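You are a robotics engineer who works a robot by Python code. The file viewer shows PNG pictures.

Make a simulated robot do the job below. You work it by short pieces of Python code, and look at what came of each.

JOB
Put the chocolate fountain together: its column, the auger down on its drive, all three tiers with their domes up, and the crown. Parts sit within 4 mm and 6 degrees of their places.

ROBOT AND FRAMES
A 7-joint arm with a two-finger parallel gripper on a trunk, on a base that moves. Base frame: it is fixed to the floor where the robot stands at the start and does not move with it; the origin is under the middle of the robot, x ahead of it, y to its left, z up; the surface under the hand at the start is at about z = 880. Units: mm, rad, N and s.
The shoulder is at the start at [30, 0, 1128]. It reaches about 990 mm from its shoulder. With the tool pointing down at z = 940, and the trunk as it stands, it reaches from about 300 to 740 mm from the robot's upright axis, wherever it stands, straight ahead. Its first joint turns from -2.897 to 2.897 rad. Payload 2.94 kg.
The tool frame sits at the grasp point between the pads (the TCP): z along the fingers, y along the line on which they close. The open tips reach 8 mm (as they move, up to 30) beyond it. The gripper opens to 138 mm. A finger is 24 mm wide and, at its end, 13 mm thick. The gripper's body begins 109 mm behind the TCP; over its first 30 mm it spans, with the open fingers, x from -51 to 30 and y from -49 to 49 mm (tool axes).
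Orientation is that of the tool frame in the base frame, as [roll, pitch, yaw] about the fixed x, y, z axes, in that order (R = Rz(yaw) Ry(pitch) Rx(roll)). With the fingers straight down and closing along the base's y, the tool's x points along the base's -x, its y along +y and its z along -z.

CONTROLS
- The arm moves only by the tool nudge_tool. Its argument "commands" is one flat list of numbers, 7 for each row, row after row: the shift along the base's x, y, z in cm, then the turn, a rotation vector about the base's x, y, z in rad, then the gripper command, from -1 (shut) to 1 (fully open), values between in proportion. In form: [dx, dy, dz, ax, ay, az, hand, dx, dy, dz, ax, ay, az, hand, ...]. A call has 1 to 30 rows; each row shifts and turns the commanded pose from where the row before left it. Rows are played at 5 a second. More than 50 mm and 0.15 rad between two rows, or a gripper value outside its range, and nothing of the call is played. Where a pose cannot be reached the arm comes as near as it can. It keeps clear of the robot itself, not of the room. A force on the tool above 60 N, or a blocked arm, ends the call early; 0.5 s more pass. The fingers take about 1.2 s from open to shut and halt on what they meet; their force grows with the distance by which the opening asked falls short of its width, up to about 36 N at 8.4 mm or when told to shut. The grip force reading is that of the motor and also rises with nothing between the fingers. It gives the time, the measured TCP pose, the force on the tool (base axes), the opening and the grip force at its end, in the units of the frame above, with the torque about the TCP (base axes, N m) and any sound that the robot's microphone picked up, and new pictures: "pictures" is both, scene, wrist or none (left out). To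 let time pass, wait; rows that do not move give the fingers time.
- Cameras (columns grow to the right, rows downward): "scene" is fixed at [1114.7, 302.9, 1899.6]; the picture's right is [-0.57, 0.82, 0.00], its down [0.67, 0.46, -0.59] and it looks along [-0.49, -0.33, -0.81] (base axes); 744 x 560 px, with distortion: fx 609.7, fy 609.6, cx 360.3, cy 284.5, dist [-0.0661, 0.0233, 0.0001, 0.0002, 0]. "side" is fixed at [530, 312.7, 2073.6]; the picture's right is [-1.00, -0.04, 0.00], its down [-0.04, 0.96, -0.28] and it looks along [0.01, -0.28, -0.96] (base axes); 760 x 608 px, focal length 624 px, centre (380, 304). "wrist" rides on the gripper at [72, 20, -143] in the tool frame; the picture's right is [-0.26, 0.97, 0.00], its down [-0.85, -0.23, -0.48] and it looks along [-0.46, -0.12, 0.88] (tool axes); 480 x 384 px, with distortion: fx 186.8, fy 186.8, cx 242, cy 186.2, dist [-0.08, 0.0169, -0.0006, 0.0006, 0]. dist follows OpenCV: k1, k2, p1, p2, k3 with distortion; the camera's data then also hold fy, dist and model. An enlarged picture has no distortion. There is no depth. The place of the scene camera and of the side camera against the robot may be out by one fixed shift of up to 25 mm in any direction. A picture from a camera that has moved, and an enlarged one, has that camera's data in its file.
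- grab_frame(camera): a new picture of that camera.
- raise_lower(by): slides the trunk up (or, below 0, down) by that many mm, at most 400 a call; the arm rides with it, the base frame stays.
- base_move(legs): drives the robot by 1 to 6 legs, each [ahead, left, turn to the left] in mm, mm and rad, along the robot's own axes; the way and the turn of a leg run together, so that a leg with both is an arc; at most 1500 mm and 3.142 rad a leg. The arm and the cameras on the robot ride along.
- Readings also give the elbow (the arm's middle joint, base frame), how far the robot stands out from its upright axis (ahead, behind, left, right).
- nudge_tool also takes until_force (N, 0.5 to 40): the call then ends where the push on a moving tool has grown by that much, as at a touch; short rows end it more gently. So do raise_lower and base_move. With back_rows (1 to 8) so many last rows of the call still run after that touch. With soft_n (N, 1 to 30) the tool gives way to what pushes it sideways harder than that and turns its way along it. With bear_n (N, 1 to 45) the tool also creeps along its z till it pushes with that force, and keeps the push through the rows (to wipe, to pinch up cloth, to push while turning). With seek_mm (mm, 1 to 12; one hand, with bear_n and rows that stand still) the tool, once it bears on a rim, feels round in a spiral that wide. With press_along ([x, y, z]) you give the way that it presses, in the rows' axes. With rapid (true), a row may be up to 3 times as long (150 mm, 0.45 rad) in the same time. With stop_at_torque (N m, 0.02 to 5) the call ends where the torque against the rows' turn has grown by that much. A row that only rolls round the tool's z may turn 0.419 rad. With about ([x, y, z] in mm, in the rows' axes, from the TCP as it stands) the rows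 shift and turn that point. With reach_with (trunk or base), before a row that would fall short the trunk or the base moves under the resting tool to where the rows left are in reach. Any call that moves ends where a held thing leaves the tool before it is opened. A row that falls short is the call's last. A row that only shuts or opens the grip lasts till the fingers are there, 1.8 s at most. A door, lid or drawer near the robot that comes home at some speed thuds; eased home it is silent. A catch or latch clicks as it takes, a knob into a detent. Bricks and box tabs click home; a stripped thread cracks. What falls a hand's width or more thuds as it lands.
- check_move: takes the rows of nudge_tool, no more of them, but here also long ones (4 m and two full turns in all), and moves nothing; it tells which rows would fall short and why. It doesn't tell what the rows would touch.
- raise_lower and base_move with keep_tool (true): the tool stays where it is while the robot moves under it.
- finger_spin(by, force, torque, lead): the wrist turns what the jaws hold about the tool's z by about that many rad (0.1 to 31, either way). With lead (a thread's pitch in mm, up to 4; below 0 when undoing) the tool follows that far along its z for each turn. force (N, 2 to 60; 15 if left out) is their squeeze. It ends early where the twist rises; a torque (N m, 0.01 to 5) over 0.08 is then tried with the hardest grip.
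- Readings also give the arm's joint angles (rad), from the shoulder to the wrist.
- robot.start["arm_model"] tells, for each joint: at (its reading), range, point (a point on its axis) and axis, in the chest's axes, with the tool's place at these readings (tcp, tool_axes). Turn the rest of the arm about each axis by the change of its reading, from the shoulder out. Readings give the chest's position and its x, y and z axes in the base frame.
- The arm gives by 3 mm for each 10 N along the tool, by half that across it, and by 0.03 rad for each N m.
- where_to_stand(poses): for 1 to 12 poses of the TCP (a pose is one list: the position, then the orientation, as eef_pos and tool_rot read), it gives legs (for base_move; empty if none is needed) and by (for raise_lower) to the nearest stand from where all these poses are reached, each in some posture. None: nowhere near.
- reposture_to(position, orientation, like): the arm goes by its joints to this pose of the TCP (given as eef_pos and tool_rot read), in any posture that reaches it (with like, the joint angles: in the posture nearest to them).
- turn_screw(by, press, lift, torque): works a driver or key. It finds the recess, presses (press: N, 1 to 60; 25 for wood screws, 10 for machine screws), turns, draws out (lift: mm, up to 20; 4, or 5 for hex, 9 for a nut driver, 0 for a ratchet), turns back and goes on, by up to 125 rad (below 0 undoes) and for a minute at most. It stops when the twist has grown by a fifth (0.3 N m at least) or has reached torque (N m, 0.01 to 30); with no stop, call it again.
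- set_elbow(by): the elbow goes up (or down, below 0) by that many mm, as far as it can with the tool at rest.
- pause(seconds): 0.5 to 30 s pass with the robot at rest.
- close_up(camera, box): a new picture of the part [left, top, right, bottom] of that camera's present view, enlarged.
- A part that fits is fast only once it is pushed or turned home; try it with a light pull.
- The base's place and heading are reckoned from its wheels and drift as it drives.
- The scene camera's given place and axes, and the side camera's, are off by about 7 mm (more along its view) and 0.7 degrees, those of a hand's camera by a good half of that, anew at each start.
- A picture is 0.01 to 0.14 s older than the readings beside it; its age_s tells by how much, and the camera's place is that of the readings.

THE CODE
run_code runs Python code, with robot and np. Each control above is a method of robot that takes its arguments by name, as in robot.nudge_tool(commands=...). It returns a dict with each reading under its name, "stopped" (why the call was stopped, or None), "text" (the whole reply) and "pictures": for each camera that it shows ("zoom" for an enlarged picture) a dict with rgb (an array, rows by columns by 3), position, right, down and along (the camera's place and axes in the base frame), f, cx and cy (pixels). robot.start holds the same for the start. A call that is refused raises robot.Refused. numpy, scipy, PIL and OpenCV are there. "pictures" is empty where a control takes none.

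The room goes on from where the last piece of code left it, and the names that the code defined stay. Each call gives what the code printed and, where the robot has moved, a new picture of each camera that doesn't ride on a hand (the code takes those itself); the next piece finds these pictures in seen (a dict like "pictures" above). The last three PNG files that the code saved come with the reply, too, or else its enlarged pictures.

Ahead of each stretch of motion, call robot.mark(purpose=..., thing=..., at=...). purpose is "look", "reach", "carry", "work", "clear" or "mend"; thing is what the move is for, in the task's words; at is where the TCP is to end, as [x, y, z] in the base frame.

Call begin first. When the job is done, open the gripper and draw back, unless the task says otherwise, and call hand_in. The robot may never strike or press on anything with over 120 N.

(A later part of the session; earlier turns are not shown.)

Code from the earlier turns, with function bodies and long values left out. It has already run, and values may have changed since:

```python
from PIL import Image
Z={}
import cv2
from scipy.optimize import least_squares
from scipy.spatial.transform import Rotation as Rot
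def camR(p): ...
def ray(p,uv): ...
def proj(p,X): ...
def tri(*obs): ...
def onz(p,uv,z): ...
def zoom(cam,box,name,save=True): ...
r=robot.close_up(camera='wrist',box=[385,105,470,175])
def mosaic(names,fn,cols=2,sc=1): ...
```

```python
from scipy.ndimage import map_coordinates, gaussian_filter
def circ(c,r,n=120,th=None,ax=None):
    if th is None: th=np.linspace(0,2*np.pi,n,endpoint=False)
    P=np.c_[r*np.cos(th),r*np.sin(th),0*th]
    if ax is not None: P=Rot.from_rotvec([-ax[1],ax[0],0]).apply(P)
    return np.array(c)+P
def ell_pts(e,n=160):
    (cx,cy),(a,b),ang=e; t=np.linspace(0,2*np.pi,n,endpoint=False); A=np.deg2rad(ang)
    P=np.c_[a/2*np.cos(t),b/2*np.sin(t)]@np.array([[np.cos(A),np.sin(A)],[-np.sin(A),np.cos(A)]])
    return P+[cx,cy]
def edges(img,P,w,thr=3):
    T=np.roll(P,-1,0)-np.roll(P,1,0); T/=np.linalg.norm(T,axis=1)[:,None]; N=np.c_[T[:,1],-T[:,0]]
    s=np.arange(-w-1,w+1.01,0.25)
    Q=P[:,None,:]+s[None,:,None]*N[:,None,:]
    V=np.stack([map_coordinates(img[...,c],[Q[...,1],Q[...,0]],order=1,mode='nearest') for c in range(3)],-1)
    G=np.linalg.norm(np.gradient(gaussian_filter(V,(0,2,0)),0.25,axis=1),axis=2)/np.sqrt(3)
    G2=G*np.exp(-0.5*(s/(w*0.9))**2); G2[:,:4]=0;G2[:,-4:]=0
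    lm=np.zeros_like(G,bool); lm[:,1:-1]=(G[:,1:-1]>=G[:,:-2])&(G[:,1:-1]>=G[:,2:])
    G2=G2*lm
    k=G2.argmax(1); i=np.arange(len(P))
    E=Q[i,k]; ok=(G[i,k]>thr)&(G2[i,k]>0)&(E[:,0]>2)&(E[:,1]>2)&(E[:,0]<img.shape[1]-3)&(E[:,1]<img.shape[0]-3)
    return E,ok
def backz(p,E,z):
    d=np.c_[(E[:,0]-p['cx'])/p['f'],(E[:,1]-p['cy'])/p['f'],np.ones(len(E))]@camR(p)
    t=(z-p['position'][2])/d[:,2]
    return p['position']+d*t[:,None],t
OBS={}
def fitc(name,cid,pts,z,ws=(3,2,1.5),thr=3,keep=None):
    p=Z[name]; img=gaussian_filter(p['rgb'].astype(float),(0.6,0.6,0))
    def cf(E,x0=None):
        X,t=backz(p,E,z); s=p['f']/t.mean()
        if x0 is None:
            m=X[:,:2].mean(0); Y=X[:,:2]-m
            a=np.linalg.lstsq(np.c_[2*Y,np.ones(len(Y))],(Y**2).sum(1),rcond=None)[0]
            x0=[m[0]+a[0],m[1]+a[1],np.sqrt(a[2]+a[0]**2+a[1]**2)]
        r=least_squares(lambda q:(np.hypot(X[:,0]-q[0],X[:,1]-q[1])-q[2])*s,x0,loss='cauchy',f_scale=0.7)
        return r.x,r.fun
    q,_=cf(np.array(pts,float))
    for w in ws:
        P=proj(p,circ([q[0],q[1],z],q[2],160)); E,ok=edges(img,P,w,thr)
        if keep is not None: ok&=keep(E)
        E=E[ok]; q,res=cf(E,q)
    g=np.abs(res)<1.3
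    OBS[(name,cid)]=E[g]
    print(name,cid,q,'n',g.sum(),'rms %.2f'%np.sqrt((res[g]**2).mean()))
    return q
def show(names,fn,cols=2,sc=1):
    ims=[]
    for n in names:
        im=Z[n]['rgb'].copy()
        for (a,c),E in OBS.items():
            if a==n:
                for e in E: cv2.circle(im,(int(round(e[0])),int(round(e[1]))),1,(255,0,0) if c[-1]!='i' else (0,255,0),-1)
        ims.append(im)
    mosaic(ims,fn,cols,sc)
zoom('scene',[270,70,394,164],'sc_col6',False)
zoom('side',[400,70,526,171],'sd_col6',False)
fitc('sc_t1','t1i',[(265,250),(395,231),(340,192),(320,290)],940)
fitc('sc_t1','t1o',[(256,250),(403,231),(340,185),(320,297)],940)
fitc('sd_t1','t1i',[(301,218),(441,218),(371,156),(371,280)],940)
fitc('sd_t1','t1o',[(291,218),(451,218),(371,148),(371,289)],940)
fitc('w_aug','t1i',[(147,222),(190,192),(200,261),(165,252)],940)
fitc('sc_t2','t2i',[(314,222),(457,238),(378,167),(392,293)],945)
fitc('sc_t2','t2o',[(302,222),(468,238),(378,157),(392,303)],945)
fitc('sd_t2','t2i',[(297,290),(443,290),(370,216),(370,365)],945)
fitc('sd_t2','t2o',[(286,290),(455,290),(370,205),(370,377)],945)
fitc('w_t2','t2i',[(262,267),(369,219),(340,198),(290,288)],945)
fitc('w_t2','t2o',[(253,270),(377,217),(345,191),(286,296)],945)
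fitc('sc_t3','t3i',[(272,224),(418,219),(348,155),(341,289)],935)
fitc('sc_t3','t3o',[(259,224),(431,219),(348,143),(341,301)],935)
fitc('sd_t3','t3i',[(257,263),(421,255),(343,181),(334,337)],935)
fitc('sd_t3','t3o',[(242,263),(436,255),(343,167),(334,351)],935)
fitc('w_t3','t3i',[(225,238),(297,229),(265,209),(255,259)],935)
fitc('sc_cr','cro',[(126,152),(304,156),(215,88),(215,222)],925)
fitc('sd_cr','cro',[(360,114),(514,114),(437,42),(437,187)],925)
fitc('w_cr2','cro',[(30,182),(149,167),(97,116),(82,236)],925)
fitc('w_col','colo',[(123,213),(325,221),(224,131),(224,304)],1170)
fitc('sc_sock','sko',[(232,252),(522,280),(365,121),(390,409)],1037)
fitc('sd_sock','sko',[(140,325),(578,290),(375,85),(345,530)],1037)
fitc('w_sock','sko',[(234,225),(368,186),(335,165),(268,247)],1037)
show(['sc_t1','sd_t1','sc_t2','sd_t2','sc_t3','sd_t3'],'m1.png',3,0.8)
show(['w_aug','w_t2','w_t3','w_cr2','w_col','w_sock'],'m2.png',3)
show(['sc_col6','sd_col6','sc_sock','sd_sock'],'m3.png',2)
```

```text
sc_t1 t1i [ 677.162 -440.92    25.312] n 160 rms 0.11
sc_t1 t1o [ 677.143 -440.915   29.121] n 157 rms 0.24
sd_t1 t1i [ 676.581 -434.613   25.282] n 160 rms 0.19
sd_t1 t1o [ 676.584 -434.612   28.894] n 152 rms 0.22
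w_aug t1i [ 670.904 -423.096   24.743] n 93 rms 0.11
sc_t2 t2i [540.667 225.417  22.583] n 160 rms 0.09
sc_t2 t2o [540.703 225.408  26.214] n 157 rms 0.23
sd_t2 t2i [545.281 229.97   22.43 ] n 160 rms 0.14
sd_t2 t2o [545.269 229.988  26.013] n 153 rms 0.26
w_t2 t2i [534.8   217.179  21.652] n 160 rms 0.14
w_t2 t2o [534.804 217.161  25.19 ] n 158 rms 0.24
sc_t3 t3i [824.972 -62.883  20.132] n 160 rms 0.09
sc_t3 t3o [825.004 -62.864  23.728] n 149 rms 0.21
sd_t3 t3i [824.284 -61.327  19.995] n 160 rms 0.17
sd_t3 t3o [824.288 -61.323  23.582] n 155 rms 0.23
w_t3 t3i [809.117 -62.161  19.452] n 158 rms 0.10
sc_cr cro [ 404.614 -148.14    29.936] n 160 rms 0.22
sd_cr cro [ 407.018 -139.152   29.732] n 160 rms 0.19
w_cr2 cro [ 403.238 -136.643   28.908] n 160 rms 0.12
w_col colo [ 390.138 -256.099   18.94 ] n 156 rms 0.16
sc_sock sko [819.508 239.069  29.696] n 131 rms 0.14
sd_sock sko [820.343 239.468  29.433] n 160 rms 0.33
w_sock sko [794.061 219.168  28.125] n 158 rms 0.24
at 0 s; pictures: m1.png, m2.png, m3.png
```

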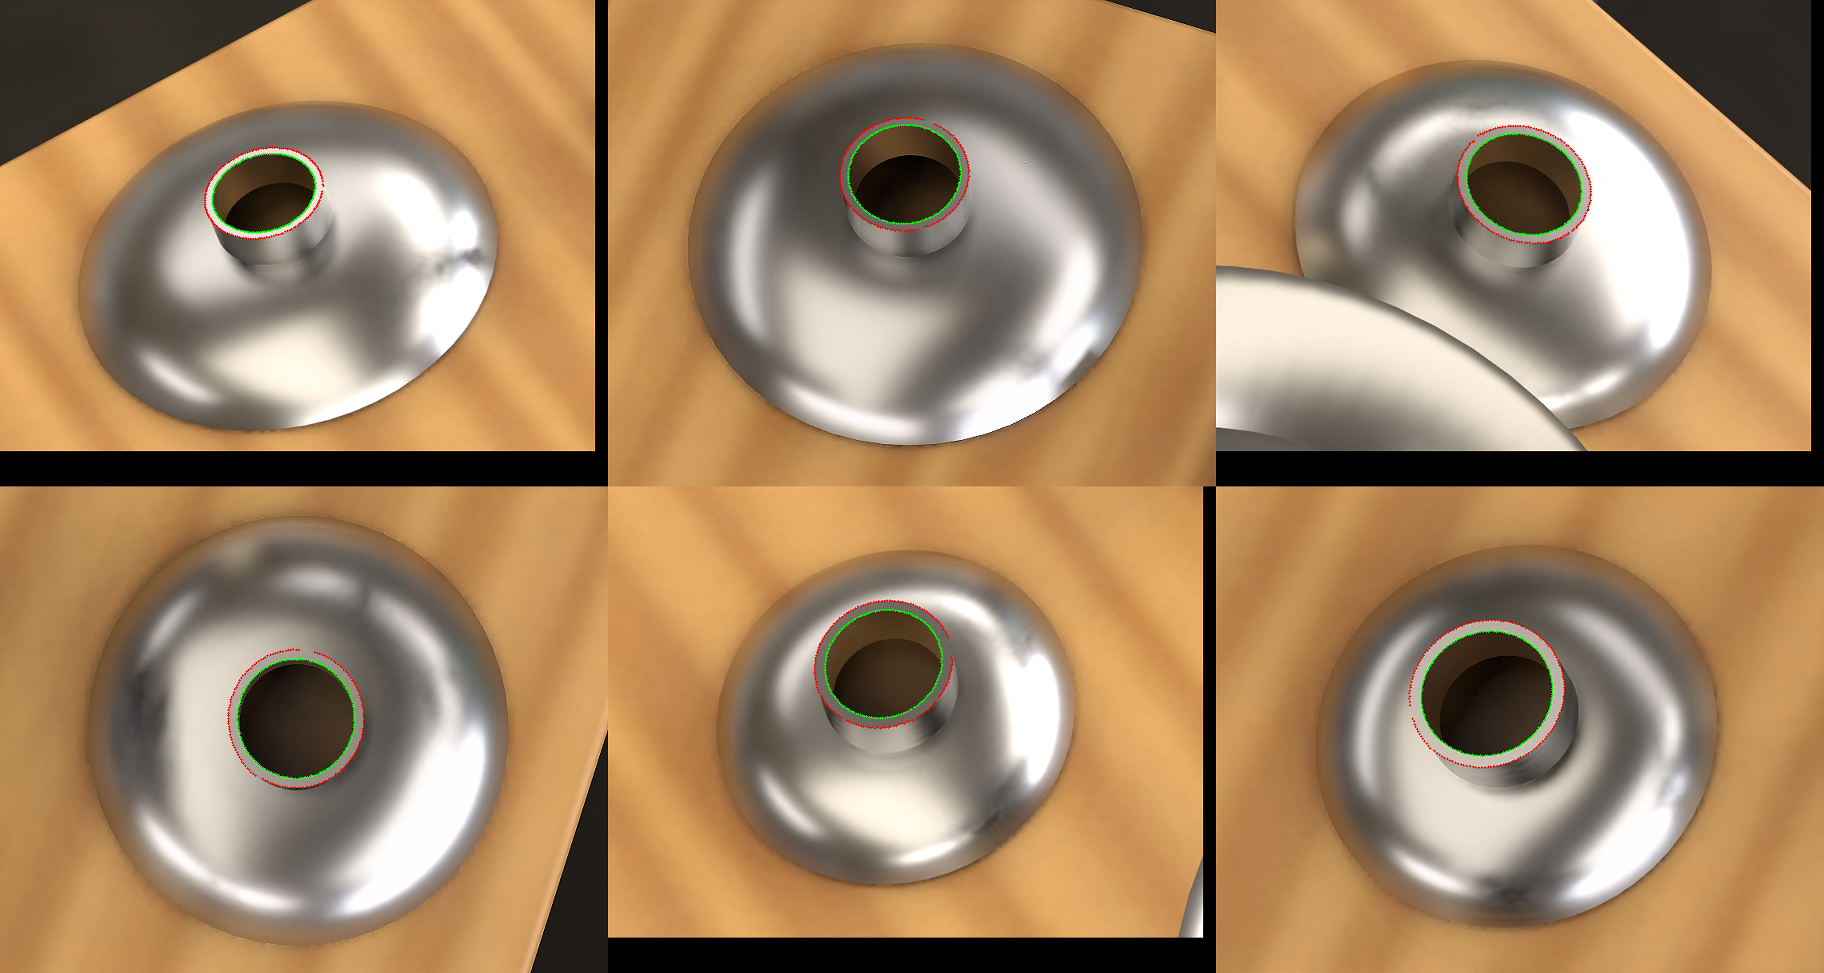

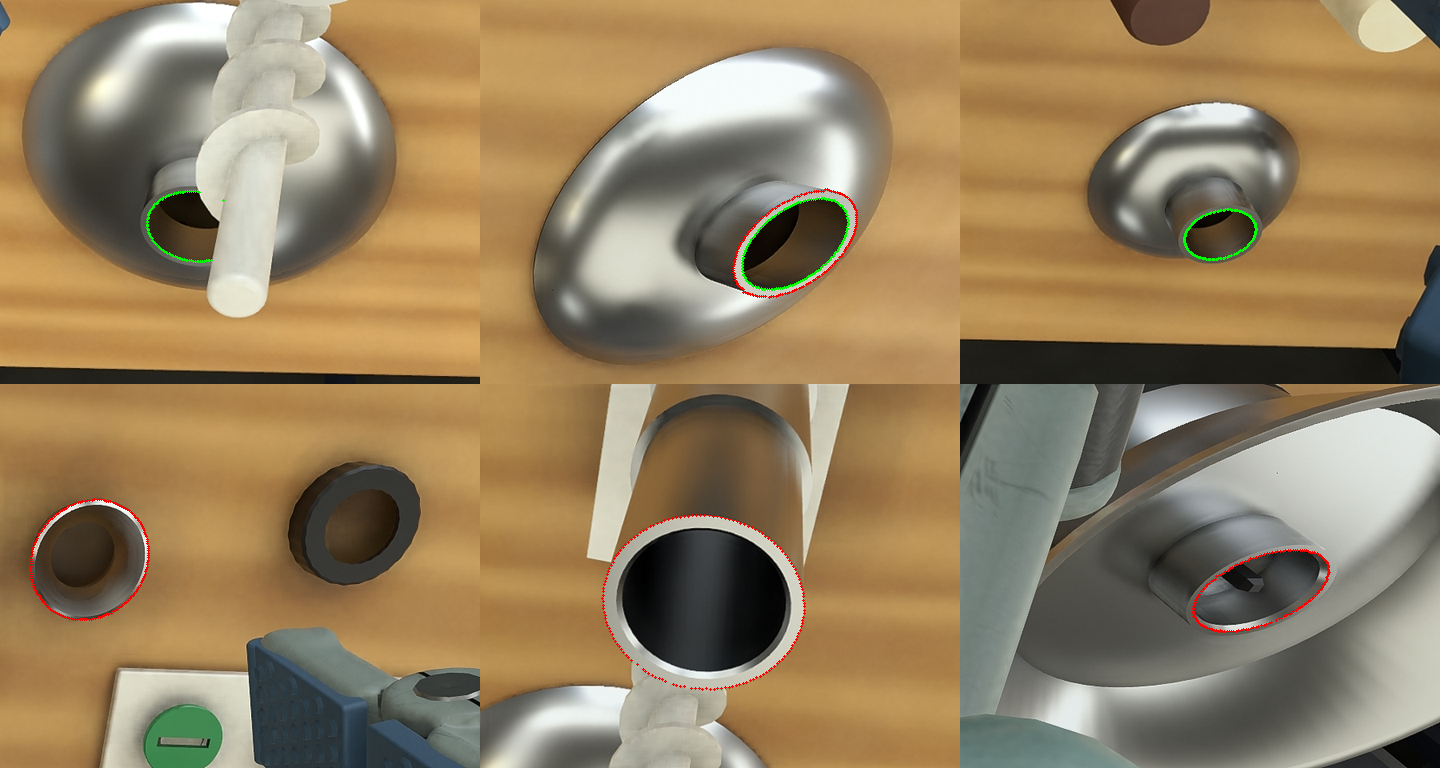

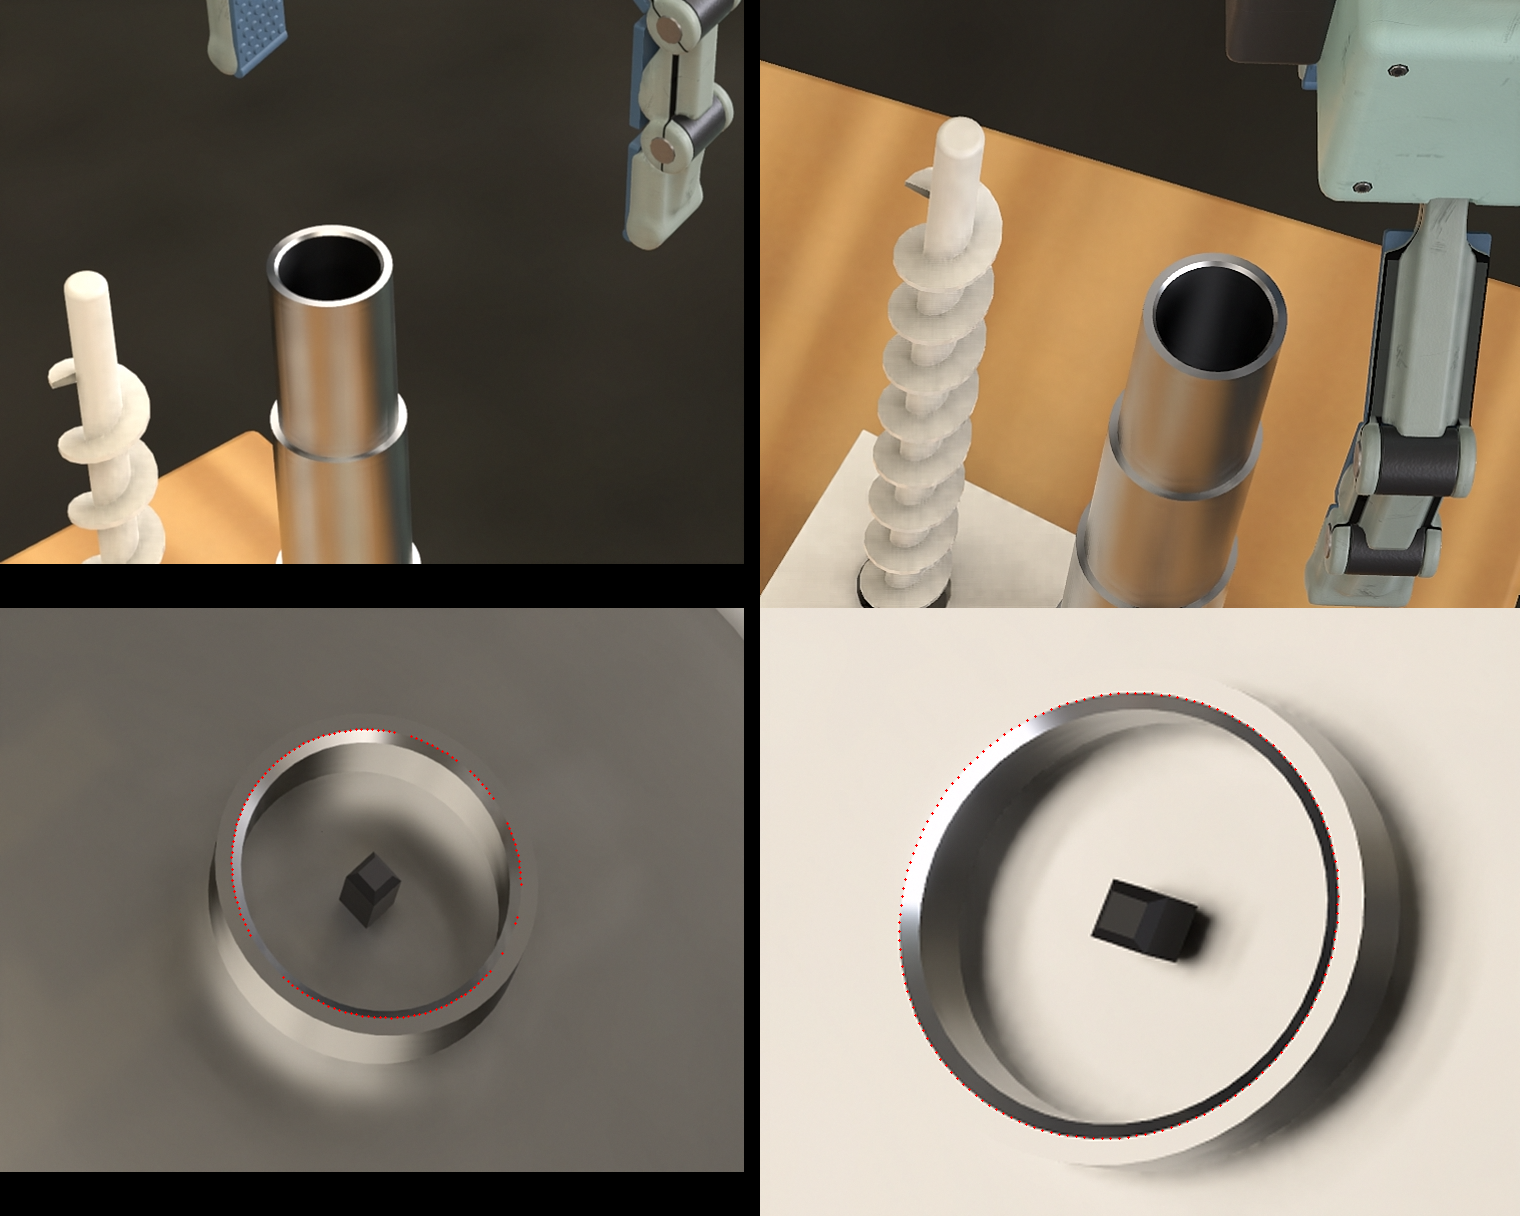

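```python
fitc('sc_col6','colo',[(266,266),(393,265),(330,224),(330,306)],1170)
fitc('sd_col6','colo',[(383,318),(528,316),(456,254),(453,380)],1170)
zoom('scene',[280,20,404,114],'sc_g0')
zoom('wrist',[70,190,170,285],'w_gL0',False)
zoom('wrist',[340,140,445,220],'w_gR0',False)
mosaic(['w_gL0','w_gR0'],'m1.png')
zoom('side',[455,75,581,176],'sd_g0')
print(robot.start['text'])
```

```text
sc_col6 colo [ 388.695 -277.37    20.066] n 160 rms 0.28
sd_col6 colo [ 394.848 -264.401   19.771] n 160 rms 0.22
t: 0.0
eef_pos: [365.2, -230.6, 1207.1]
tool_rot: [3.141, 0.0, 3.141]
wrist_force: [-1.3, 0.3, 0.1]
torque: [0.0, 0.01, -0.01]
grip_width: 138.1
grip_force: 0.1
joint angles: [0.503, 0.059, -0.105, 1.625, 0.007, 1.457, -0.607]
elbow: [75.7, -29.4, 1485.9]
trunk travel left (down, up): [-348.0, 105.0]
robot x, y, heading: [1.0, -1.4, -0.003]
stands out: [417.0, 283.0, 283.0, 323.0]
chest position: [0.3, -0.7, 1127.4]
chest axes: [[1.0, 0.0, 0.0], [0.0, 1.0, 0.0], [0.0, 0.0, 1.0]]
at 0 s; pictures: sc_g0.png, m1.png, sd_g0.png
```

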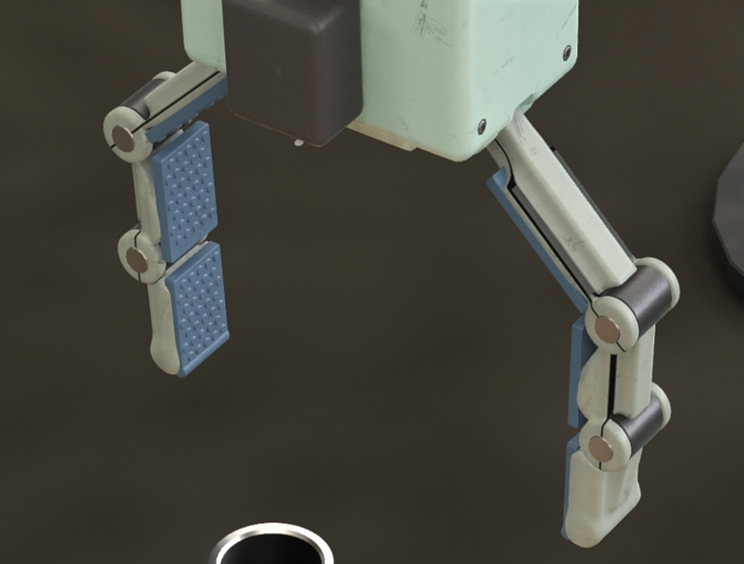

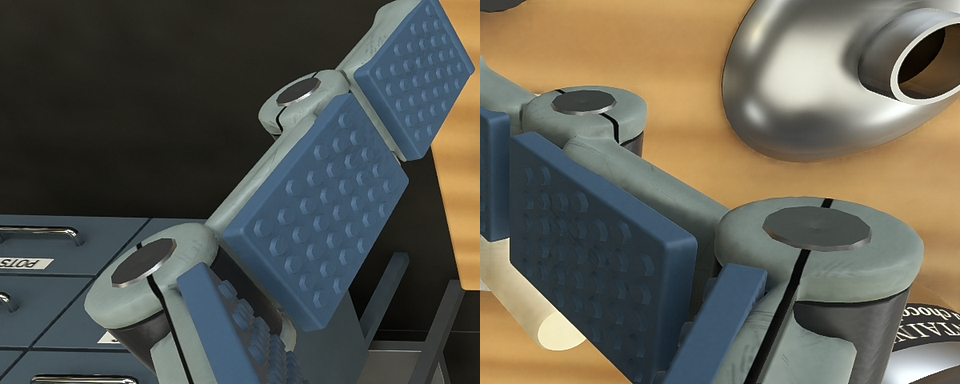

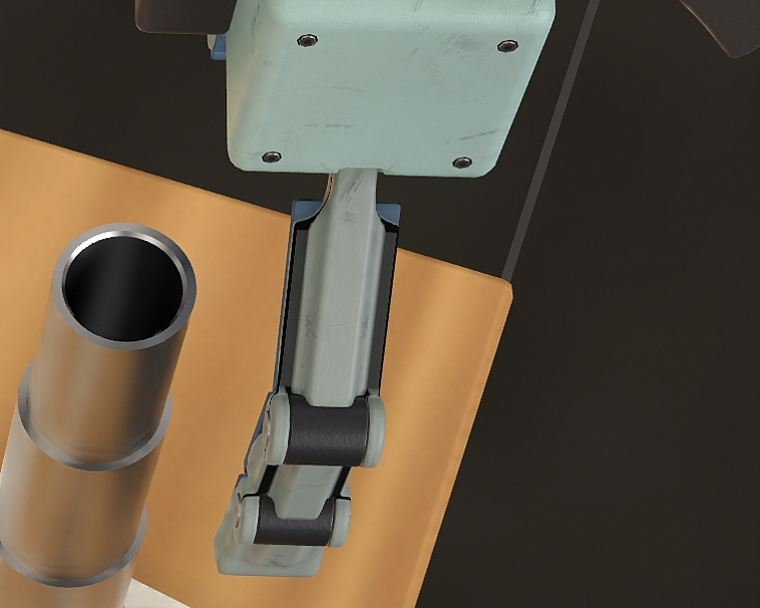

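```python
def toolpose(r): return np.array(r['eef_pos'],float),Rot.from_euler('xyz',r['tool_rot']).as_matrix()
for k in Z: Z[k].setdefault('tool',toolpose(robot.start))
# tool points: (picture, id, sx, sy, uv)
TP=[('sc_g0','P',-1,-1,(123,139)),('sc_g0','D',-1,-1,(136,261)),('sc_g0','P',-1,1,(607,330)),('sc_g0','D',-1,1,(600,449)),
('w_gL0','D',1,-1,(298,91)),('w_gL0','P',1,-1,(143,260)),('w_gR0','D',1,1,(103,101)),('w_gR0','P',1,1,(337,228)),
('sd_g0','P',-1,1,(269,431)),('sd_g0','D',-1,1,(238,523)),('sd_g0','s1',1,1,(272,157)),('sd_g0','s2',1,1,(462,162)),('sc_g0','s1',1,1,(482,127)),('sc_g0','s2',1,1,(567,52))]
PAR={'scene':np.zeros(6),'side':np.zeros(6),'wrist':np.zeros(6),'shift':np.zeros(3),
 'P':np.array([13,85,-70.]),'D':np.array([13,80,-30.]),'s1':np.array([-20,45,-120.]),'s2':np.array([20,45,-120.]),
 'c_t1':np.array([677,-430,935.]),'c_t2':np.array([545,228,935.]),'c_t3':np.array([824,-62,930.]),'c_cr':np.array([405,-140,915.]),'c_col':np.array([392,-258,1165.]),'c_sk':np.array([820,239,1025.]),
 'r_t1i':np.array([25.]),'r_t1o':np.array([29.]),'r_t2i':np.array([22.]),'r_t2o':np.array([26.]),'r_t3i':np.array([20.]),'r_t3o':np.array([23.]),'r_cro':np.array([30.]),'r_colo':np.array([20.]),'r_sko':np.array([29.])}
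def cal(p,P=None):
    if isinstance(p,str): p=Z[p]
    P=P or PAR; d=P[p['cam']]; R0=camR(p)
    R1=Rot.from_rotvec(d[3:]/1000).as_matrix()@R0
    q=dict(p); q['position']=p['position']+R0.T@d[:3]+(P['shift'] if p['cam']!='wrist' else 0)
    q['right'],q['down'],q['along']=R1; q['cx']=p['cx']-0.5;q['cy']=p['cy']-0.5
    return q
WP=[]
def resid(P):
    out=[];C={}
    def g(n):
        if n not in C: C[n]=cal(n,P)
        return C[n]
    for (n,cid),E in OBS.items():
        if 'r_'+cid not in P: continue
        p=g(n); c=P['c_'+cid[:-1]]; X,t=backz(p,E[::4],c[2])
        out.append((np.hypot(X[:,0]-c[0],X[:,1]-c[1])-P['r_'+cid][0])*p['f']/t/1.0)
    for n,i,sx,sy,uv in TP:
        t,R=Z[n]['tool']; out.append((proj(g(n),t+R@(P[i]*[sx,sy,1]))[0]-uv)/(2.5 if Z[n]['cam']=='wrist' else 1.5))
    for n,i,uv in WP: out.append((proj(g(n),P[i])[0]-uv)/1.5)
    for c in('scene','side'): out.append(P[c]/[5,5,9,9,9,9])
    out.append(P['wrist']/[2.5,2.5,4,5,5,5]); out.append(P['shift']/12)
    return np.concatenate(out)
def BA(verbose=True):
    keys=list(PAR); sz=[len(PAR[k]) for k in keys]; ix=np.cumsum([0]+sz)
    un=lambda x:{k:x[ix[i]:ix[i+1]] for i,k in enumerate(keys)}
    r=least_squares(lambda x:resid(un(x)),np.concatenate([PAR[k] for k in keys]),loss='soft_l1',x_scale='jac')
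    sd=un(np.sqrt(np.diag(np.linalg.pinv(r.jac.T@r.jac)))); PAR.update(un(r.x))
    if verbose:
        print('rms',np.sqrt((r.fun**2).mean()))
        for k in keys: print(k,PAR[k],'+-',sd[k].round(1))
    return r
r=BA()
for n,i,sx,sy,uv in TP:
    t,R=Z[n]['tool']; print(n,i,proj(cal(n),t+R@(PAR[i]*[sx,sy,1]))[0]-uv)
```

```text
rms 0.29814940368638965
scene [ -1.137   3.226   1.817   4.73   -8.069 -15.355] +- [3.9 5.2 6.5 1.1 1.6 1.8]
side [ 3.272 -0.731 -1.421  5.764  5.943 -2.003] +- [5.1 3.7 6.5 1.3 1.3 1.9]
wrist [ 0.534  0.988  0.234  0.269 -0.05  -1.193] +- [0.3 1.8 3.2 1.3 1.4 1.8]
shift [ -3.272  -3.18  -11.248] +- [6.2 6.2 8.5]
P [ 12.876  84.474 -74.538] +- [0.3 1.  3.6]
D [ 12.863  83.694 -33.948] +- [0.4 1.  3.8]
s1 [ -20.933   47.665 -128.068] +- [0.5 0.8 3.6]
s2 [  20.927   47.894 -128.658] +- [0.5 0.8 3.6]
c_t1 [ 675.103 -424.403  937.305] +- [3.5 2.3 5.8]
c_t2 [545.488 233.03  931.08 ] +- [2.2 5.2 5.8]
c_t3 [824.432 -58.087 924.753] +- [5.1 2.2 5.9]
c_cr [ 407.473 -134.313  915.316] +- [0.7 1.2 5.9]
c_col [ 394.617 -257.232 1164.284] +- [0.4 0.4 4.1]
c_sk [ 822.011  241.593 1021.571] +- [5.1 5.3 5.1]
r_t1i [24.953] +- [0.3]
r_t1o [28.601] +- [0.3]
r_t2i [22.476] +- [0.3]
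r_t2o [26.091] +- [0.3]
r_t3i [19.988] +- [0.2]
r_t3o [23.573] +- [0.3]
r_cro [29.598] +- [0.3]
r_colo [19.576] +- [0.2]
r_sko [29.646] +- [0.3]
sc_g0 P [-0.053 -0.81 ]
sc_g0 D [ 0.309 -0.209]
sc_g0 P [ 1.41 -0.02]
sc_g0 D [2.434 2.177]
w_gL0 D [-0.195 -1.014]
w_gL0 P [0.259 0.543]
w_gR0 D [0.428 0.273]
w_gR0 P [-0.854 -0.233]
sd_g0 P [-1.274 -0.224]
sd_g0 D [ 0.029 -9.18 ]
sd_g0 s1 [0.019 0.15 ]
sd_g0 s2 [0.018 0.144]
sc_g0 s1 [-0.149 -0.111]
sc_g0 s2 [-0.146 -0.109]
at 0 s; pictures: none, as the robot has not moved
```

```python
TP=[t for t in TP if not(t[0]=='sd_g0' and t[1]=='D')]
zoom('scene',[255,158,379,252],'sc_foot')
zoom('side',[385,130,511,231],'sd_foot')
zoom('scene',[280,192,315,224],'sc_afoot',False)
zoom('side',[408,155,442,182],'sd_afoot',False)
zoom('scene',[352,218,400,258],'sc_cr2',False)
zoom('side',[428,228,474,268],'sd_cr2',False)
mosaic(['sc_afoot','sd_afoot','sc_cr2','sd_cr2'],'m1.png')
```

```text
at 0 s; pictures: sc_foot.png, sd_foot.png, m1.png
```

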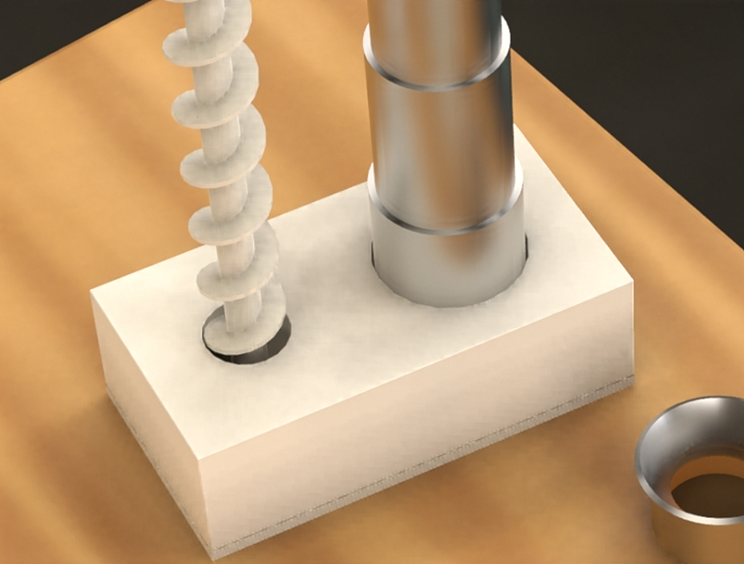

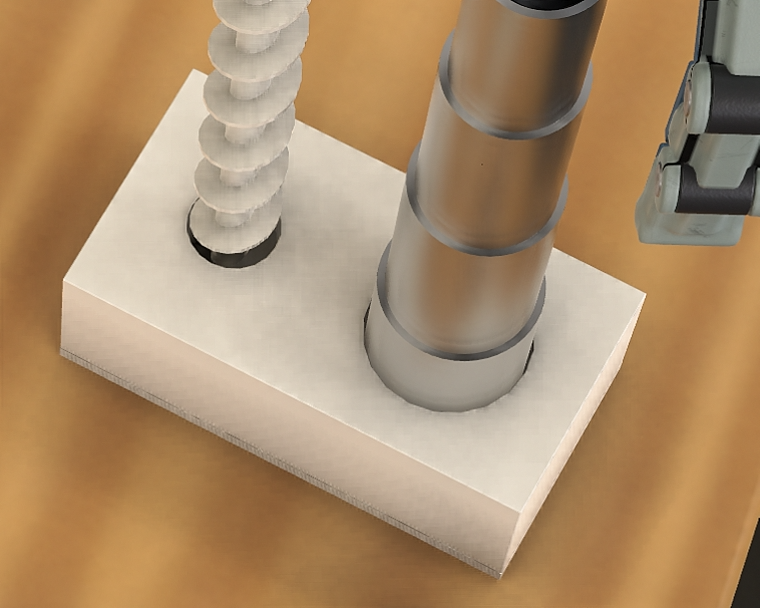

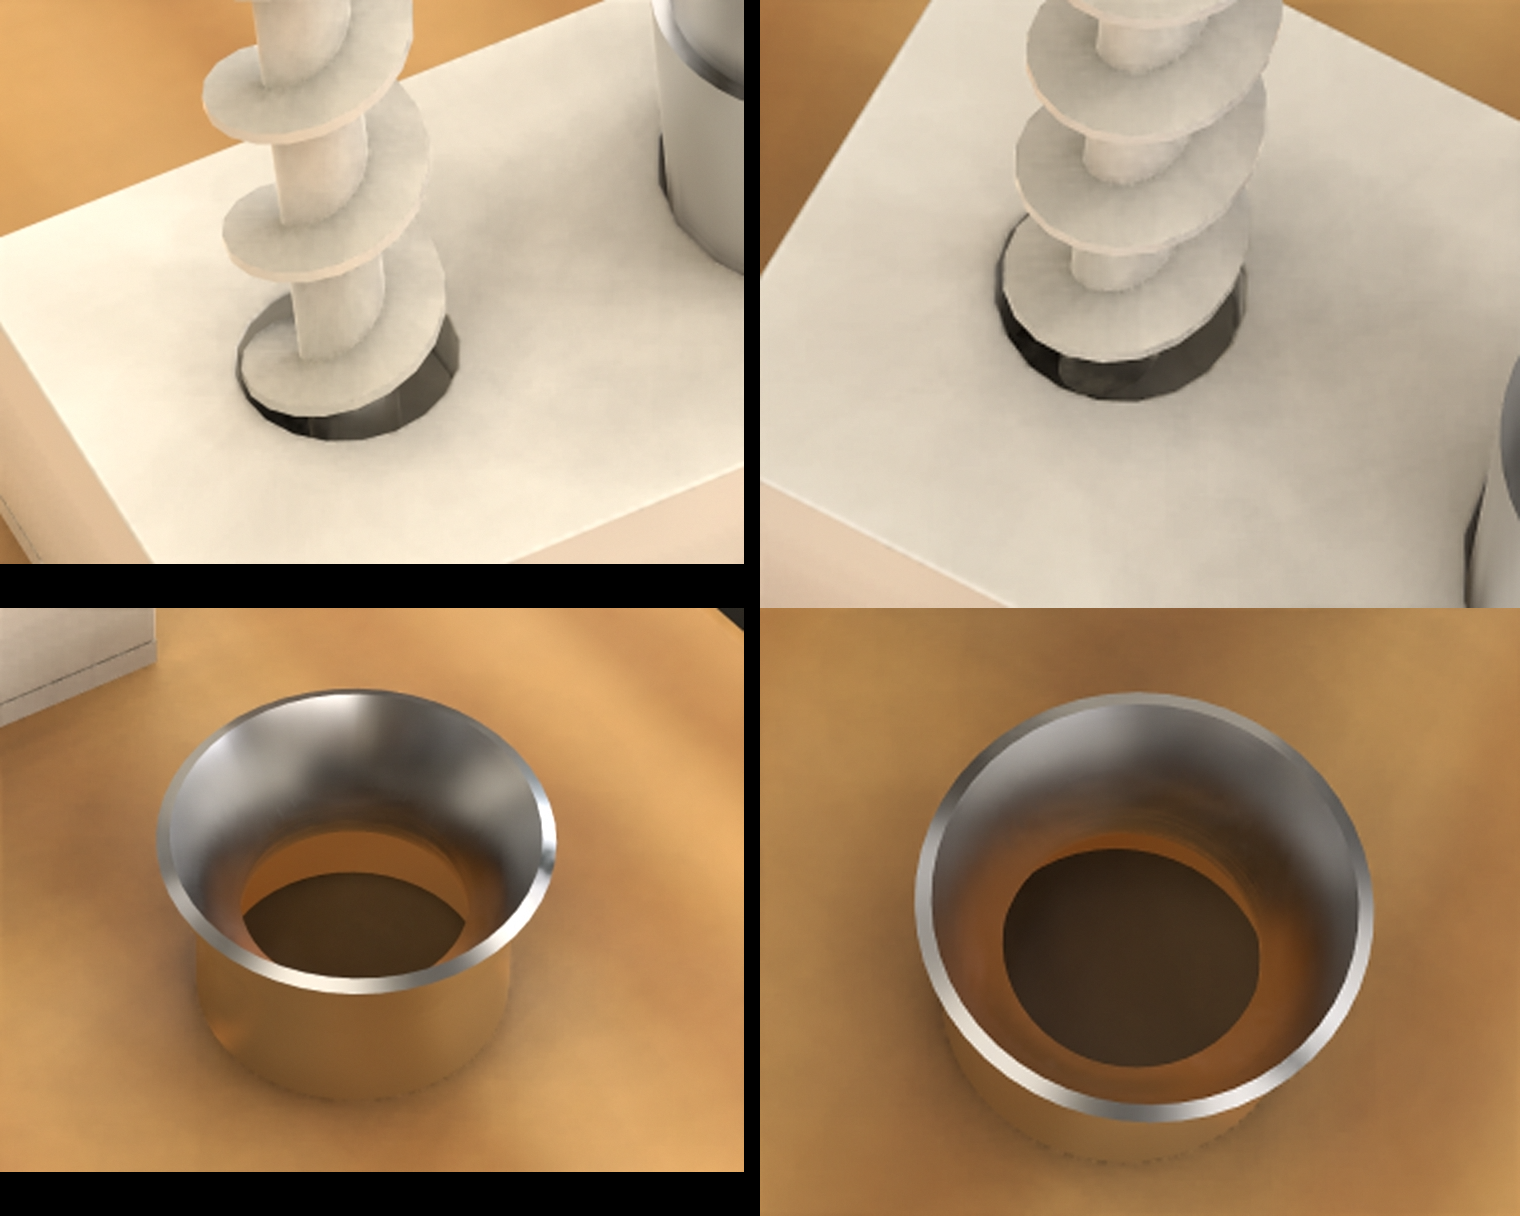

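```python
r=BA(False)
def ctri(*obs): 
    X,e=tri(*[(cal(n),uv) for n,uv in obs]); return X.round(1),[float(a) for a in e]
print('holder top',ctri(('sc_foot',(200,459)),('sd_foot',(63,280))),ctri(('sc_foot',(633,280)),('sd_foot',(520,512)),('w_hold',(384,171))),ctri(('sc_foot',(90,291)),('sd_foot',(193,69))))
print('holder bot',ctri(('sc_foot',(215,561)),('sd_foot',(60,357))),ctri(('sc_foot',(634,383)),('sd_foot',(501,579))))
print('aug top',ctri(('sc_col6',(86,285)),('sd_col6',(201,136)),('w_aug',(237,296))))
print('aug hole',ctri(('sc_afoot',(348,360)),('sd_afoot',(361,289))))
print('peg top',ctri(('sc_sock',(374,265)),('sd_sock',(362,305))))
def coax(c,obs,z0,r0):
    # fit z and r of a circle coaxial with c from clicked points
    def f(q):
        o=[]
        for n,pts in obs:
            X,t=backz(cal(n),np.array(pts,float),q[0]); o+=list(np.hypot(X[:,0]-c[0],X[:,1]-c[1])-q[1])
        return o
    r=least_squares(f,[z0,r0]); return r.x.round(1),np.abs(r.fun).max().round(2)
cc=PAR['c_col']
print('step3',coax(cc,[('sc_col6',[(270,417),(407,415),(338,463)]),('sd_foot',[(439,68),(515,140),(592,80)]),('w_col',[(240,10),(151,95),(331,95)])],1100,22))
print('step2',coax(cc,[('sc_foot',[(363,42),(511,42),(437,92)]),('sd_foot',[(406,182),(485,256),(568,192)])],1040,24))
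print('step1',coax(cc,[('sc_foot',[(367,183),(524,183),(445,236)]),('sd_foot',[(377,283),(460,361),(546,293)])],980,27))
print('hole',coax(cc,[('sc_foot',[(371,255),(528,250),(450,307)]),('sd_foot',[(364,330),(447,412),(534,345)])],940,27))
cs=PAR['c_sk']
print('sock inner top',coax(cs,[('sc_sock',[(241,255),(365,135),(510,280)]),('sd_sock',[(160,320),(380,101),(345,516),(567,290)])],1020,27))
print('sock outer top',coax(cs,[('sc_sock',[(216,255),(390,427),(300,400)]),('sd_sock',[(604,290),(560,430)])],1020,33))
print('sock outer bottom',coax(cs,[('sc_sock',[(209,290),(380,455),(280,420)]),('sd_sock',[(639,300)])],1000,33))
print('sock inner bottom',coax(cs,[('sc_sock',[(365,163),(498,305)]),('sd_sock',[(201,325)])],1000,27))
print('bowl rim',coax(cs,[('sd_base',[(93,330),(644,295),(390,33),(350,593)])],1050,150))
print('bowl floor',coax(cs,[('sd_base',[(201,325),(576,295),(400,121),(375,503)])],1000,100))
print('t1 rim',coax(PAR['c_t1'],[('sc_t1',[(97,370),(622,300),(320,538)]),('sd_t1',[(100,310),(668,305),(380,556)])],880,100))
print('t1 collar bottom out',coax(PAR['c_t1'],[('sc_t1',[(335,331),(290,320)]),('sd_t1',[(375,321),(320,300)])],910,28))
print('t1 collar bottom in',coax(PAR['c_t1'],[('sc_t1',[(355,228),(282,277)]),('sd_t1',[(378,194),(310,245),(438,222)])],910,25))
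print('t2 rim',coax(PAR['c_t2'],[('sc_t2',[(99,280),(619,340),(330,75)]),('sd_t2',[(111,305),(636,305),(372,37)])],880,80))
print('t2 collar bottom out',coax(PAR['c_t2'],[('sc_t2',[(385,335),(293,255),(440,313)]),('w_t2',[(216,258),(290,180)])],910,26))
print('t2 collar bottom in',coax(PAR['c_t2'],[('sc_t2',[(365,202),(442,268),(316,218)]),('w_t2',[(319,208),(290,245)])],910,22))
print('t3 rim',coax(PAR['c_t3'],[('sc_t3',[(136,305),(583,270),(345,497)]),('sd_t3',[(125,330),(626,295),(360,551)])],880,80))
print('t3 collar bottom out',coax(PAR['c_t3'],[('sc_t3',[(350,334),(437,250)]),('sd_t3',[(355,376),(453,285)])],910,26))
print('t3 collar bottom in',coax(PAR['c_t3'],[('sc_t3',[(360,190),(282,260)]),('sd_t3',[(365,212),(280,300)])],910,22))
c=PAR['c_cr']
print('cr bottom out',coax(c,[('sc_cr2',[(196,370),(511,370),(353,492)]),('sd_cr2',[(365,554)])],880,24))
print('cr bottom in',coax(c,[('sc_cr2',[(350,264),(243,308),(465,313)]),('sd_cr2',[(360,241)])],880,20))
print('cr neck',coax(c,[('sc_cr2',[(355,223),(241,300),(469,305)]),('sd_cr2',[(243,335),(500,345),(375,459)])],895,16))
print({k:PAR[k] for k in PAR if k[:2]=='c_'})
for n,pts in [('sd_sock',[(352,280),(388,291),(374,331),(337,318)]),('sc_sock',[(375,247),(392,267),(373,284),(356,264)])]:
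    X,_=backz(cal(n),np.array(pts,float),1020.5); d=np.roll(X,-1,0)-X; print(np.linalg.norm(d,axis=1),np.degrees(np.arctan2(d[:,1],d[:,0]))%90)
X,_=backz(cal('sd_sock'),np.array([(353,271),(404,288),(385,345),(331,328)],float),1017); d=np.roll(X,-1,0)-X; print(np.linalg.norm(d,axis=1),np.degrees(np.arctan2(d[:,1],d[:,0]))%90)
S=dict(robot.start['pictures']['side']);S['cam']='side';Z['sd0']=S
X,_=backz(cal(S),np.array([(540,122),(388,604),(272,42),(8,606)],float),880); print(X); d=X[1]-X[0]; print(np.degrees(np.arctan2(d[1],d[0])))
```

```text
holder top (array([ 521.7, -271.8,  938.7]), [0.3, 0.3]) (array([ 371. , -194.3,  938.4]), [0.1, 0.2, 0.2]) (array([ 480.5, -352.3,  937.6]), [0.1, 0.1])
holder bot (array([ 521.8, -271.6,  883.3]), [0.1, 0.1]) (array([ 370.1, -194.5,  882.9]), [0.0, 0.0])
aug top (array([ 465.7, -294.1, 1188.3]), [0.1, 0.2, 0.1])
aug hole (array([ 465.6, -294.4,  937.6]), [0.1, 0.1])
peg top (array([ 822.1,  241.2, 1019.8]), [0.0, 0.0])
step3 (array([1103.8,   22. ]), np.float64(0.23))
step2 (array([1038.6,   24.6]), np.float64(0.44))
step1 (array([973.4,  27.2]), np.float64(0.53))
hole (array([938.5,  28.1]), np.float64(0.36))
sock inner top (array([1019.1,   27.6]), np.float64(0.18))
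sock outer top (array([1021.4,   32.9]), np.float64(0.25))
sock outer bottom (array([1001.8,   32.9]), np.float64(0.28))
sock inner bottom (array([1001.3,   27.6]), np.float64(0.23))
bowl rim (array([1037.3,  146.6]), np.float64(0.13))
bowl floor (array([998.9, 103.6]), np.float64(0.27))
t1 rim (array([884.2, 105.2]), np.float64(0.35))
t1 collar bottom out (array([914.9,  27.9]), np.float64(0.29))
t1 collar bottom in (array([914.2,  24.9]), np.float64(0.81))
t2 rim (array([884.6,  84. ]), np.float64(0.48))
t2 collar bottom out (array([910.8,  26.4]), np.float64(1.07))
t2 collar bottom in (array([903.2,  24.4]), np.float64(2.72))
t3 rim (array([884.1,  63.1]), np.float64(0.2))
t3 collar bottom out (array([902.6,  23.5]), np.float64(0.18))
t3 collar bottom in (array([902. ,  19.7]), np.float64(0.05))
cr bottom out (array([883.4,  23.8]), np.float64(0.17))
cr bottom in (array([884.3,  19.9]), np.float64(0.04))
cr neck (array([898.2,  16.6]), np.float64(0.76))
{'c_t1': array([ 674.985, -424.571,  937.378]), 'c_t2': array([545.585, 232.872, 931.056]), 'c_t3': array([824.419, -58.318, 924.772]), 'c_cr': array([ 407.463, -134.407,  915.346]), 'c_col': array([ 394.565, -257.272, 1164.319]), 'c_sk': array([ 822.088,  241.365, 1021.54 ])}
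[5.213 5.53  5.434 5.323] [75.775 76.457 73.571 74.141]
[5.206 5.441 5.193 5.457] [71.166 73.26  71.334 73.389]
[7.48  7.871 7.855 7.99 ] [74.407 77.334 75.35  74.609]
[[ 214.63  -441.036  880.   ]
 [ 508.481  516.74   880.   ]
 [ 807.04  -624.145  880.   ]
 [1169.389  545.449  880.   ]]
72.94372967631195
at 0 s; pictures: none, as the robot has not moved
```

```python
AM=robot.start['arm_model']
def Rtool(yaw,th):
    # yaw: heading of the fingers (deg); th: dip below level (deg); hand camera underneath
    y,t=np.radians(yaw),np.radians(th)
    z=np.array([np.cos(t)*np.cos(y),np.cos(t)*np.sin(y),-np.sin(t)]); yy=np.array([-np.sin(y),np.cos(y),0])
    return np.c_[np.cross(yy,z),yy,z]
def G(w): return float(np.clip(2*w/138-1,-1,1))
CMD={'p':toolpose(robot.start)[0],'R':toolpose(robot.start)[1],'g':1.0}
LAST=robot.start; LOG=[]
def plan(wps,step=35,astep=0.11,blend=25,start=None,ease=True):
    """wps: list of (pos,R,g). Rounded polyline with eased ends -> rows"""
    st=start or CMD
    P=[np.array(st['p'],float)]+[np.array(w[0],float) for w in wps]; Rs=[st['R']]; gs=[st['g']]
    for w in wps: Rs.append(Rs[-1] if w[1] is None else w[1]); gs.append(gs[-1] if w[2] is None else w[2])
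    rv=[Rot.from_matrix(Rs[i+1]@Rs[i].T).as_rotvec() for i in range(len(wps))]
    L=[max(np.linalg.norm(P[i+1]-P[i]),np.linalg.norm(rv[i])*step/astep,1e-3) for i in range(len(wps))]
    S=np.r_[0,np.cumsum(L)]
    def lin(s): return np.array([np.interp(s,S,[p[k] for p in P]) for k in range(3)])
    def at(s):
        i=min(np.searchsorted(S,s,side='right')-1,len(L)-1); u=(s-S[i])/L[i]; p=lin(s)
        for j in range(1,len(L)):
            b=min(blend,L[j-1]/2,L[j]/2)
            if abs(s-S[j])<b:
                v=(s-S[j]+b)/(2*b); p=(1-v)**2*lin(S[j]-b)+2*v*(1-v)*P[j]+v*v*lin(S[j]+b)
        return p,Rot.from_rotvec(rv[i]*u).as_matrix()@Rs[i],gs[i]+(gs[i+1]-gs[i])*u
    n=1
    while True:
        k=np.arange(n); w=np.minimum(1,np.minimum(k+1,n-k)/3.) if ease else np.ones(n)
        if w.sum()*step>=S[-1]-1e-9: break
        n+=1
    ss=np.cumsum(w)/w.sum()*S[-1]; rows=[]; p0,R0=P[0],Rs[0]
    for s in ss:
        p,R,g=at(min(s,S[-1])); rows.append(list((p-p0)/10)+list(Rot.from_matrix(R@R0.T).as_rotvec())+[float(np.clip(g,-1,1))]); p0,R0=p,R
    return rows
def flat(rows): return [float(x) for r in rows for x in r]
def brief(r):
    print({k:r[k] for k in r if k not in('pictures','text','stands out','chest axes','elbow')})
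def play(rows,**kw):
    global LAST
    r=robot.nudge_tool(commands=flat(rows),**kw); LAST=r
    for a in rows:
        CMD['p']=CMD['p']+np.array(a[:3])*10; CMD['R']=Rot.from_rotvec(a[3:6]).as_matrix()@CMD['R']; CMD['g']=a[6]
    t,R=toolpose(r); print(r['text'])
    print('rows',len(rows),'meas-cmd',(t-CMD['p']).round(1),(Rot.from_matrix(R@CMD['R'].T).as_rotvec()).round(4))
    if r['stopped'] or 'bear_n' in kw or 'soft_n' in kw: CMD['p'],CMD['R']=t,R
    LOG.append(r); return r
def chk(poses,start=None):
    st=start or CMD; p0,R0=st['p'],st['R']; rows=[]
    for p,R in poses:
        rows.append(list((np.array(p)-p0)/10)+list(Rot.from_matrix(R@R0.T).as_rotvec())+[1]); p0,R0=np.array(p),R
    print(robot.check_move(commands=flat(rows))['text'])
def tcp_for(c,R,d): return np.array(c,float)-R[:,2]*d
def FK(q):
    T=np.eye(4); pts=[]
    for i in range(7):
        a=np.array(AM['axis'][i]);a/=np.linalg.norm(a);p=np.array(AM['point'][i]); pts.append(T[:3,:3]@p+T[:3,3])
        R=Rot.from_rotvec(a*(q[i]-AM['at'][i])).as_matrix(); M=np.eye(4);M[:3,:3]=R;M[:3,3]=p-R@p; T=T@M
    return T[:3,:3]@AM['tcp']+T[:3,3],T[:3,:3]@np.array(AM['tool_axes']).T,pts
RG=np.array(AM['range'])
def IK(p,R,q0,chest):
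    def f(q):
        t,M,_=FK(q); return np.r_[t+chest-p,300*Rot.from_matrix(M@R.T).as_rotvec(),3*(q-q0),1.5*q[2]]
    r=least_squares(f,np.clip(q0,RG[:,0]+1e-4,RG[:,1]-1e-4),bounds=(RG[:,0],RG[:,1])); return r.x,np.linalg.norm(r.fun[:6])
def sim(seq,q,p0,R0):
    for name,p,R,cz in seq:
        rv=Rot.from_matrix(R@R0.T).as_rotvec(); n=int(max(np.linalg.norm(p-p0)/40,np.linalg.norm(rv)/0.12))+1; em=0;dq=0
        for k in range(1,n+1):
            q1,e=IK(p0+(p-p0)*k/n,Rot.from_rotvec(rv*k/n).as_matrix()@R0,q,np.array([0,0,cz])); em=max(em,e); dq=max(dq,np.abs(q1-q).max()); q=q1
        print(name,q.round(2),'err %.1f dq %.2f'%(em,dq)); p0,R0=p,R
F=PAR['c_sk'][:2]
def P_(n,c,yaw,th,d,cz=1228): R=Rtool(yaw,th); return (n,tcp_for(c,R,d),R,cz)
seq=[P_('col',[394.6,-257.3,1142],0,35,12,1128),P_('lift',[394.6,-257.3,1242],0,35,12),P_('over',[*F,1320],17,35,12),P_('in',[*F,1256],17,35,12),
P_('aug',[465.7,-294.2,1179],5,8,15),P_('lift',[465.7,-294.2,1300],5,8,15),P_('over',[*F,1590],17,8,15),P_('in',[*F,1300],17,8,15),
P_('t1',[675,-424.5,927],-33,40,20),P_('lift',[675,-424.5,1100],-33,40,20),P_('over',[*F,1370],17,40,20),P_('in',[*F,1100],17,40,20),
P_('t2',[545.6,232.9,921],24,40,20),P_('lift',[545.6,232.9,1300],24,40,20),P_('over',[*F,1370],17,40,20),P_('in',[*F,1165],17,40,20),
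P_('t3',[824.4,-58.3,915],-4,40,20),P_('lift',[824.4,-58.3,1300],-4,40,20),P_('over',[*F,1370],17,40,20),P_('in',[*F,1230],17,40,20),
P_('cr',[407.5,-134.4,914],10,50,18),P_('lift',[407.5,-134.4,1100],10,50,18),P_('over',[*F,1345],17,50,18)]
sim(seq,np.array(AM['at']),CMD['p'],CMD['R'])
chk([(s[1],s[2]) for s in seq[:8]])
```

```text
col [ 0.75 -0.13 -0.32  2.34  1.23  0.83 -1.94] err 0.0 dq 0.28
lift [ 0.87 -0.13 -0.22  2.34  1.25  0.84 -1.94] err 0.0 dq 0.33
over [-0.4   0.65 -0.19  1.06  0.24  0.49 -0.14] err 0.1 dq 0.26
in [-0.37  0.67 -0.14  1.2   0.23  0.32 -0.17] err 0.0 dq 0.09
aug [ 1.11  0.47 -0.02  2.3  -1.28 -1.32  0.36] err 0.1 dq 0.20
lift [ 1.11  0.17 -0.02  2.24 -1.39 -1.23  0.73] err 0.0 dq 0.10
over [-0.55  0.55 -0.52  0.84 -2.5  -0.39  2.78] err 0.5 dq 0.50
in [ 0.13  0.69  0.63  1.55 -2.86  0.48  2.52] err 0.1 dq 0.22
t1 [ 0.75  1.04  0.24  1.53 -2.82  0.3   2.64] err 0.1 dq 0.08
lift [ 0.59  0.69  0.    1.57 -2.71 -0.01  2.7 ] err 0.0 dq 0.08
over [-0.45  0.74 -0.39  0.72 -2.77 -0.85  3.  ] err 0.1 dq 0.20
in [-0.34  0.84 -0.08  1.3  -2.84 -0.14  2.88] err 0.0 dq 0.16
t2 [ 0.24  1.    0.71  2.27 -2.86  0.88  2.38] err 0.1 dq 0.16
lift [ 0.38 -0.11  0.75  2.04 -2.86 -0.32  2.9 ] err 4.5 dq 0.99
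over [ 2.44 -1.1   1.41  0.72 -1.46 -1.21  2.75] err 0.7 dq 0.81
in [ 2.23 -1.47  1.37  1.24 -1.06 -1.1   2.42] err 0.0 dq 0.16
t3 [ 2.6  -1.47  2.05  1.4  -0.77 -0.64  1.74] err 0.0 dq 0.09
lift [ 2.7  -1.45  0.96  1.17 -0.95 -1.44  2.61] err 0.0 dq 0.13
over [ 2.66 -1.38  0.5   0.72 -0.52 -1.51  2.95] err 0.0 dq 0.12
in [ 2.3  -1.47  1.16  1.15 -1.01 -1.25  2.55] err 0.1 dq 0.27
cr [ 2.67 -1.47  1.98  2.55 -0.77 -1.74  0.82] err 0.0 dq 0.19
lift [ 2.58 -1.43  1.25  2.55 -1.31 -2.01  1.1 ] err 8.6 dq 0.15
over [ 2.7  -1.13  1.18  0.28 -1.21 -1.38  3.  ] err 9.9 dq 0.46
would fall short: row 7 (row 7: the arm is stretched; short by 34.0 mm and 0.017 rad; another posture of the arm reaches the last pose; with reach_with the robot looks for a place from which the rows are in reach)
at 0 s; pictures: scene, side
```

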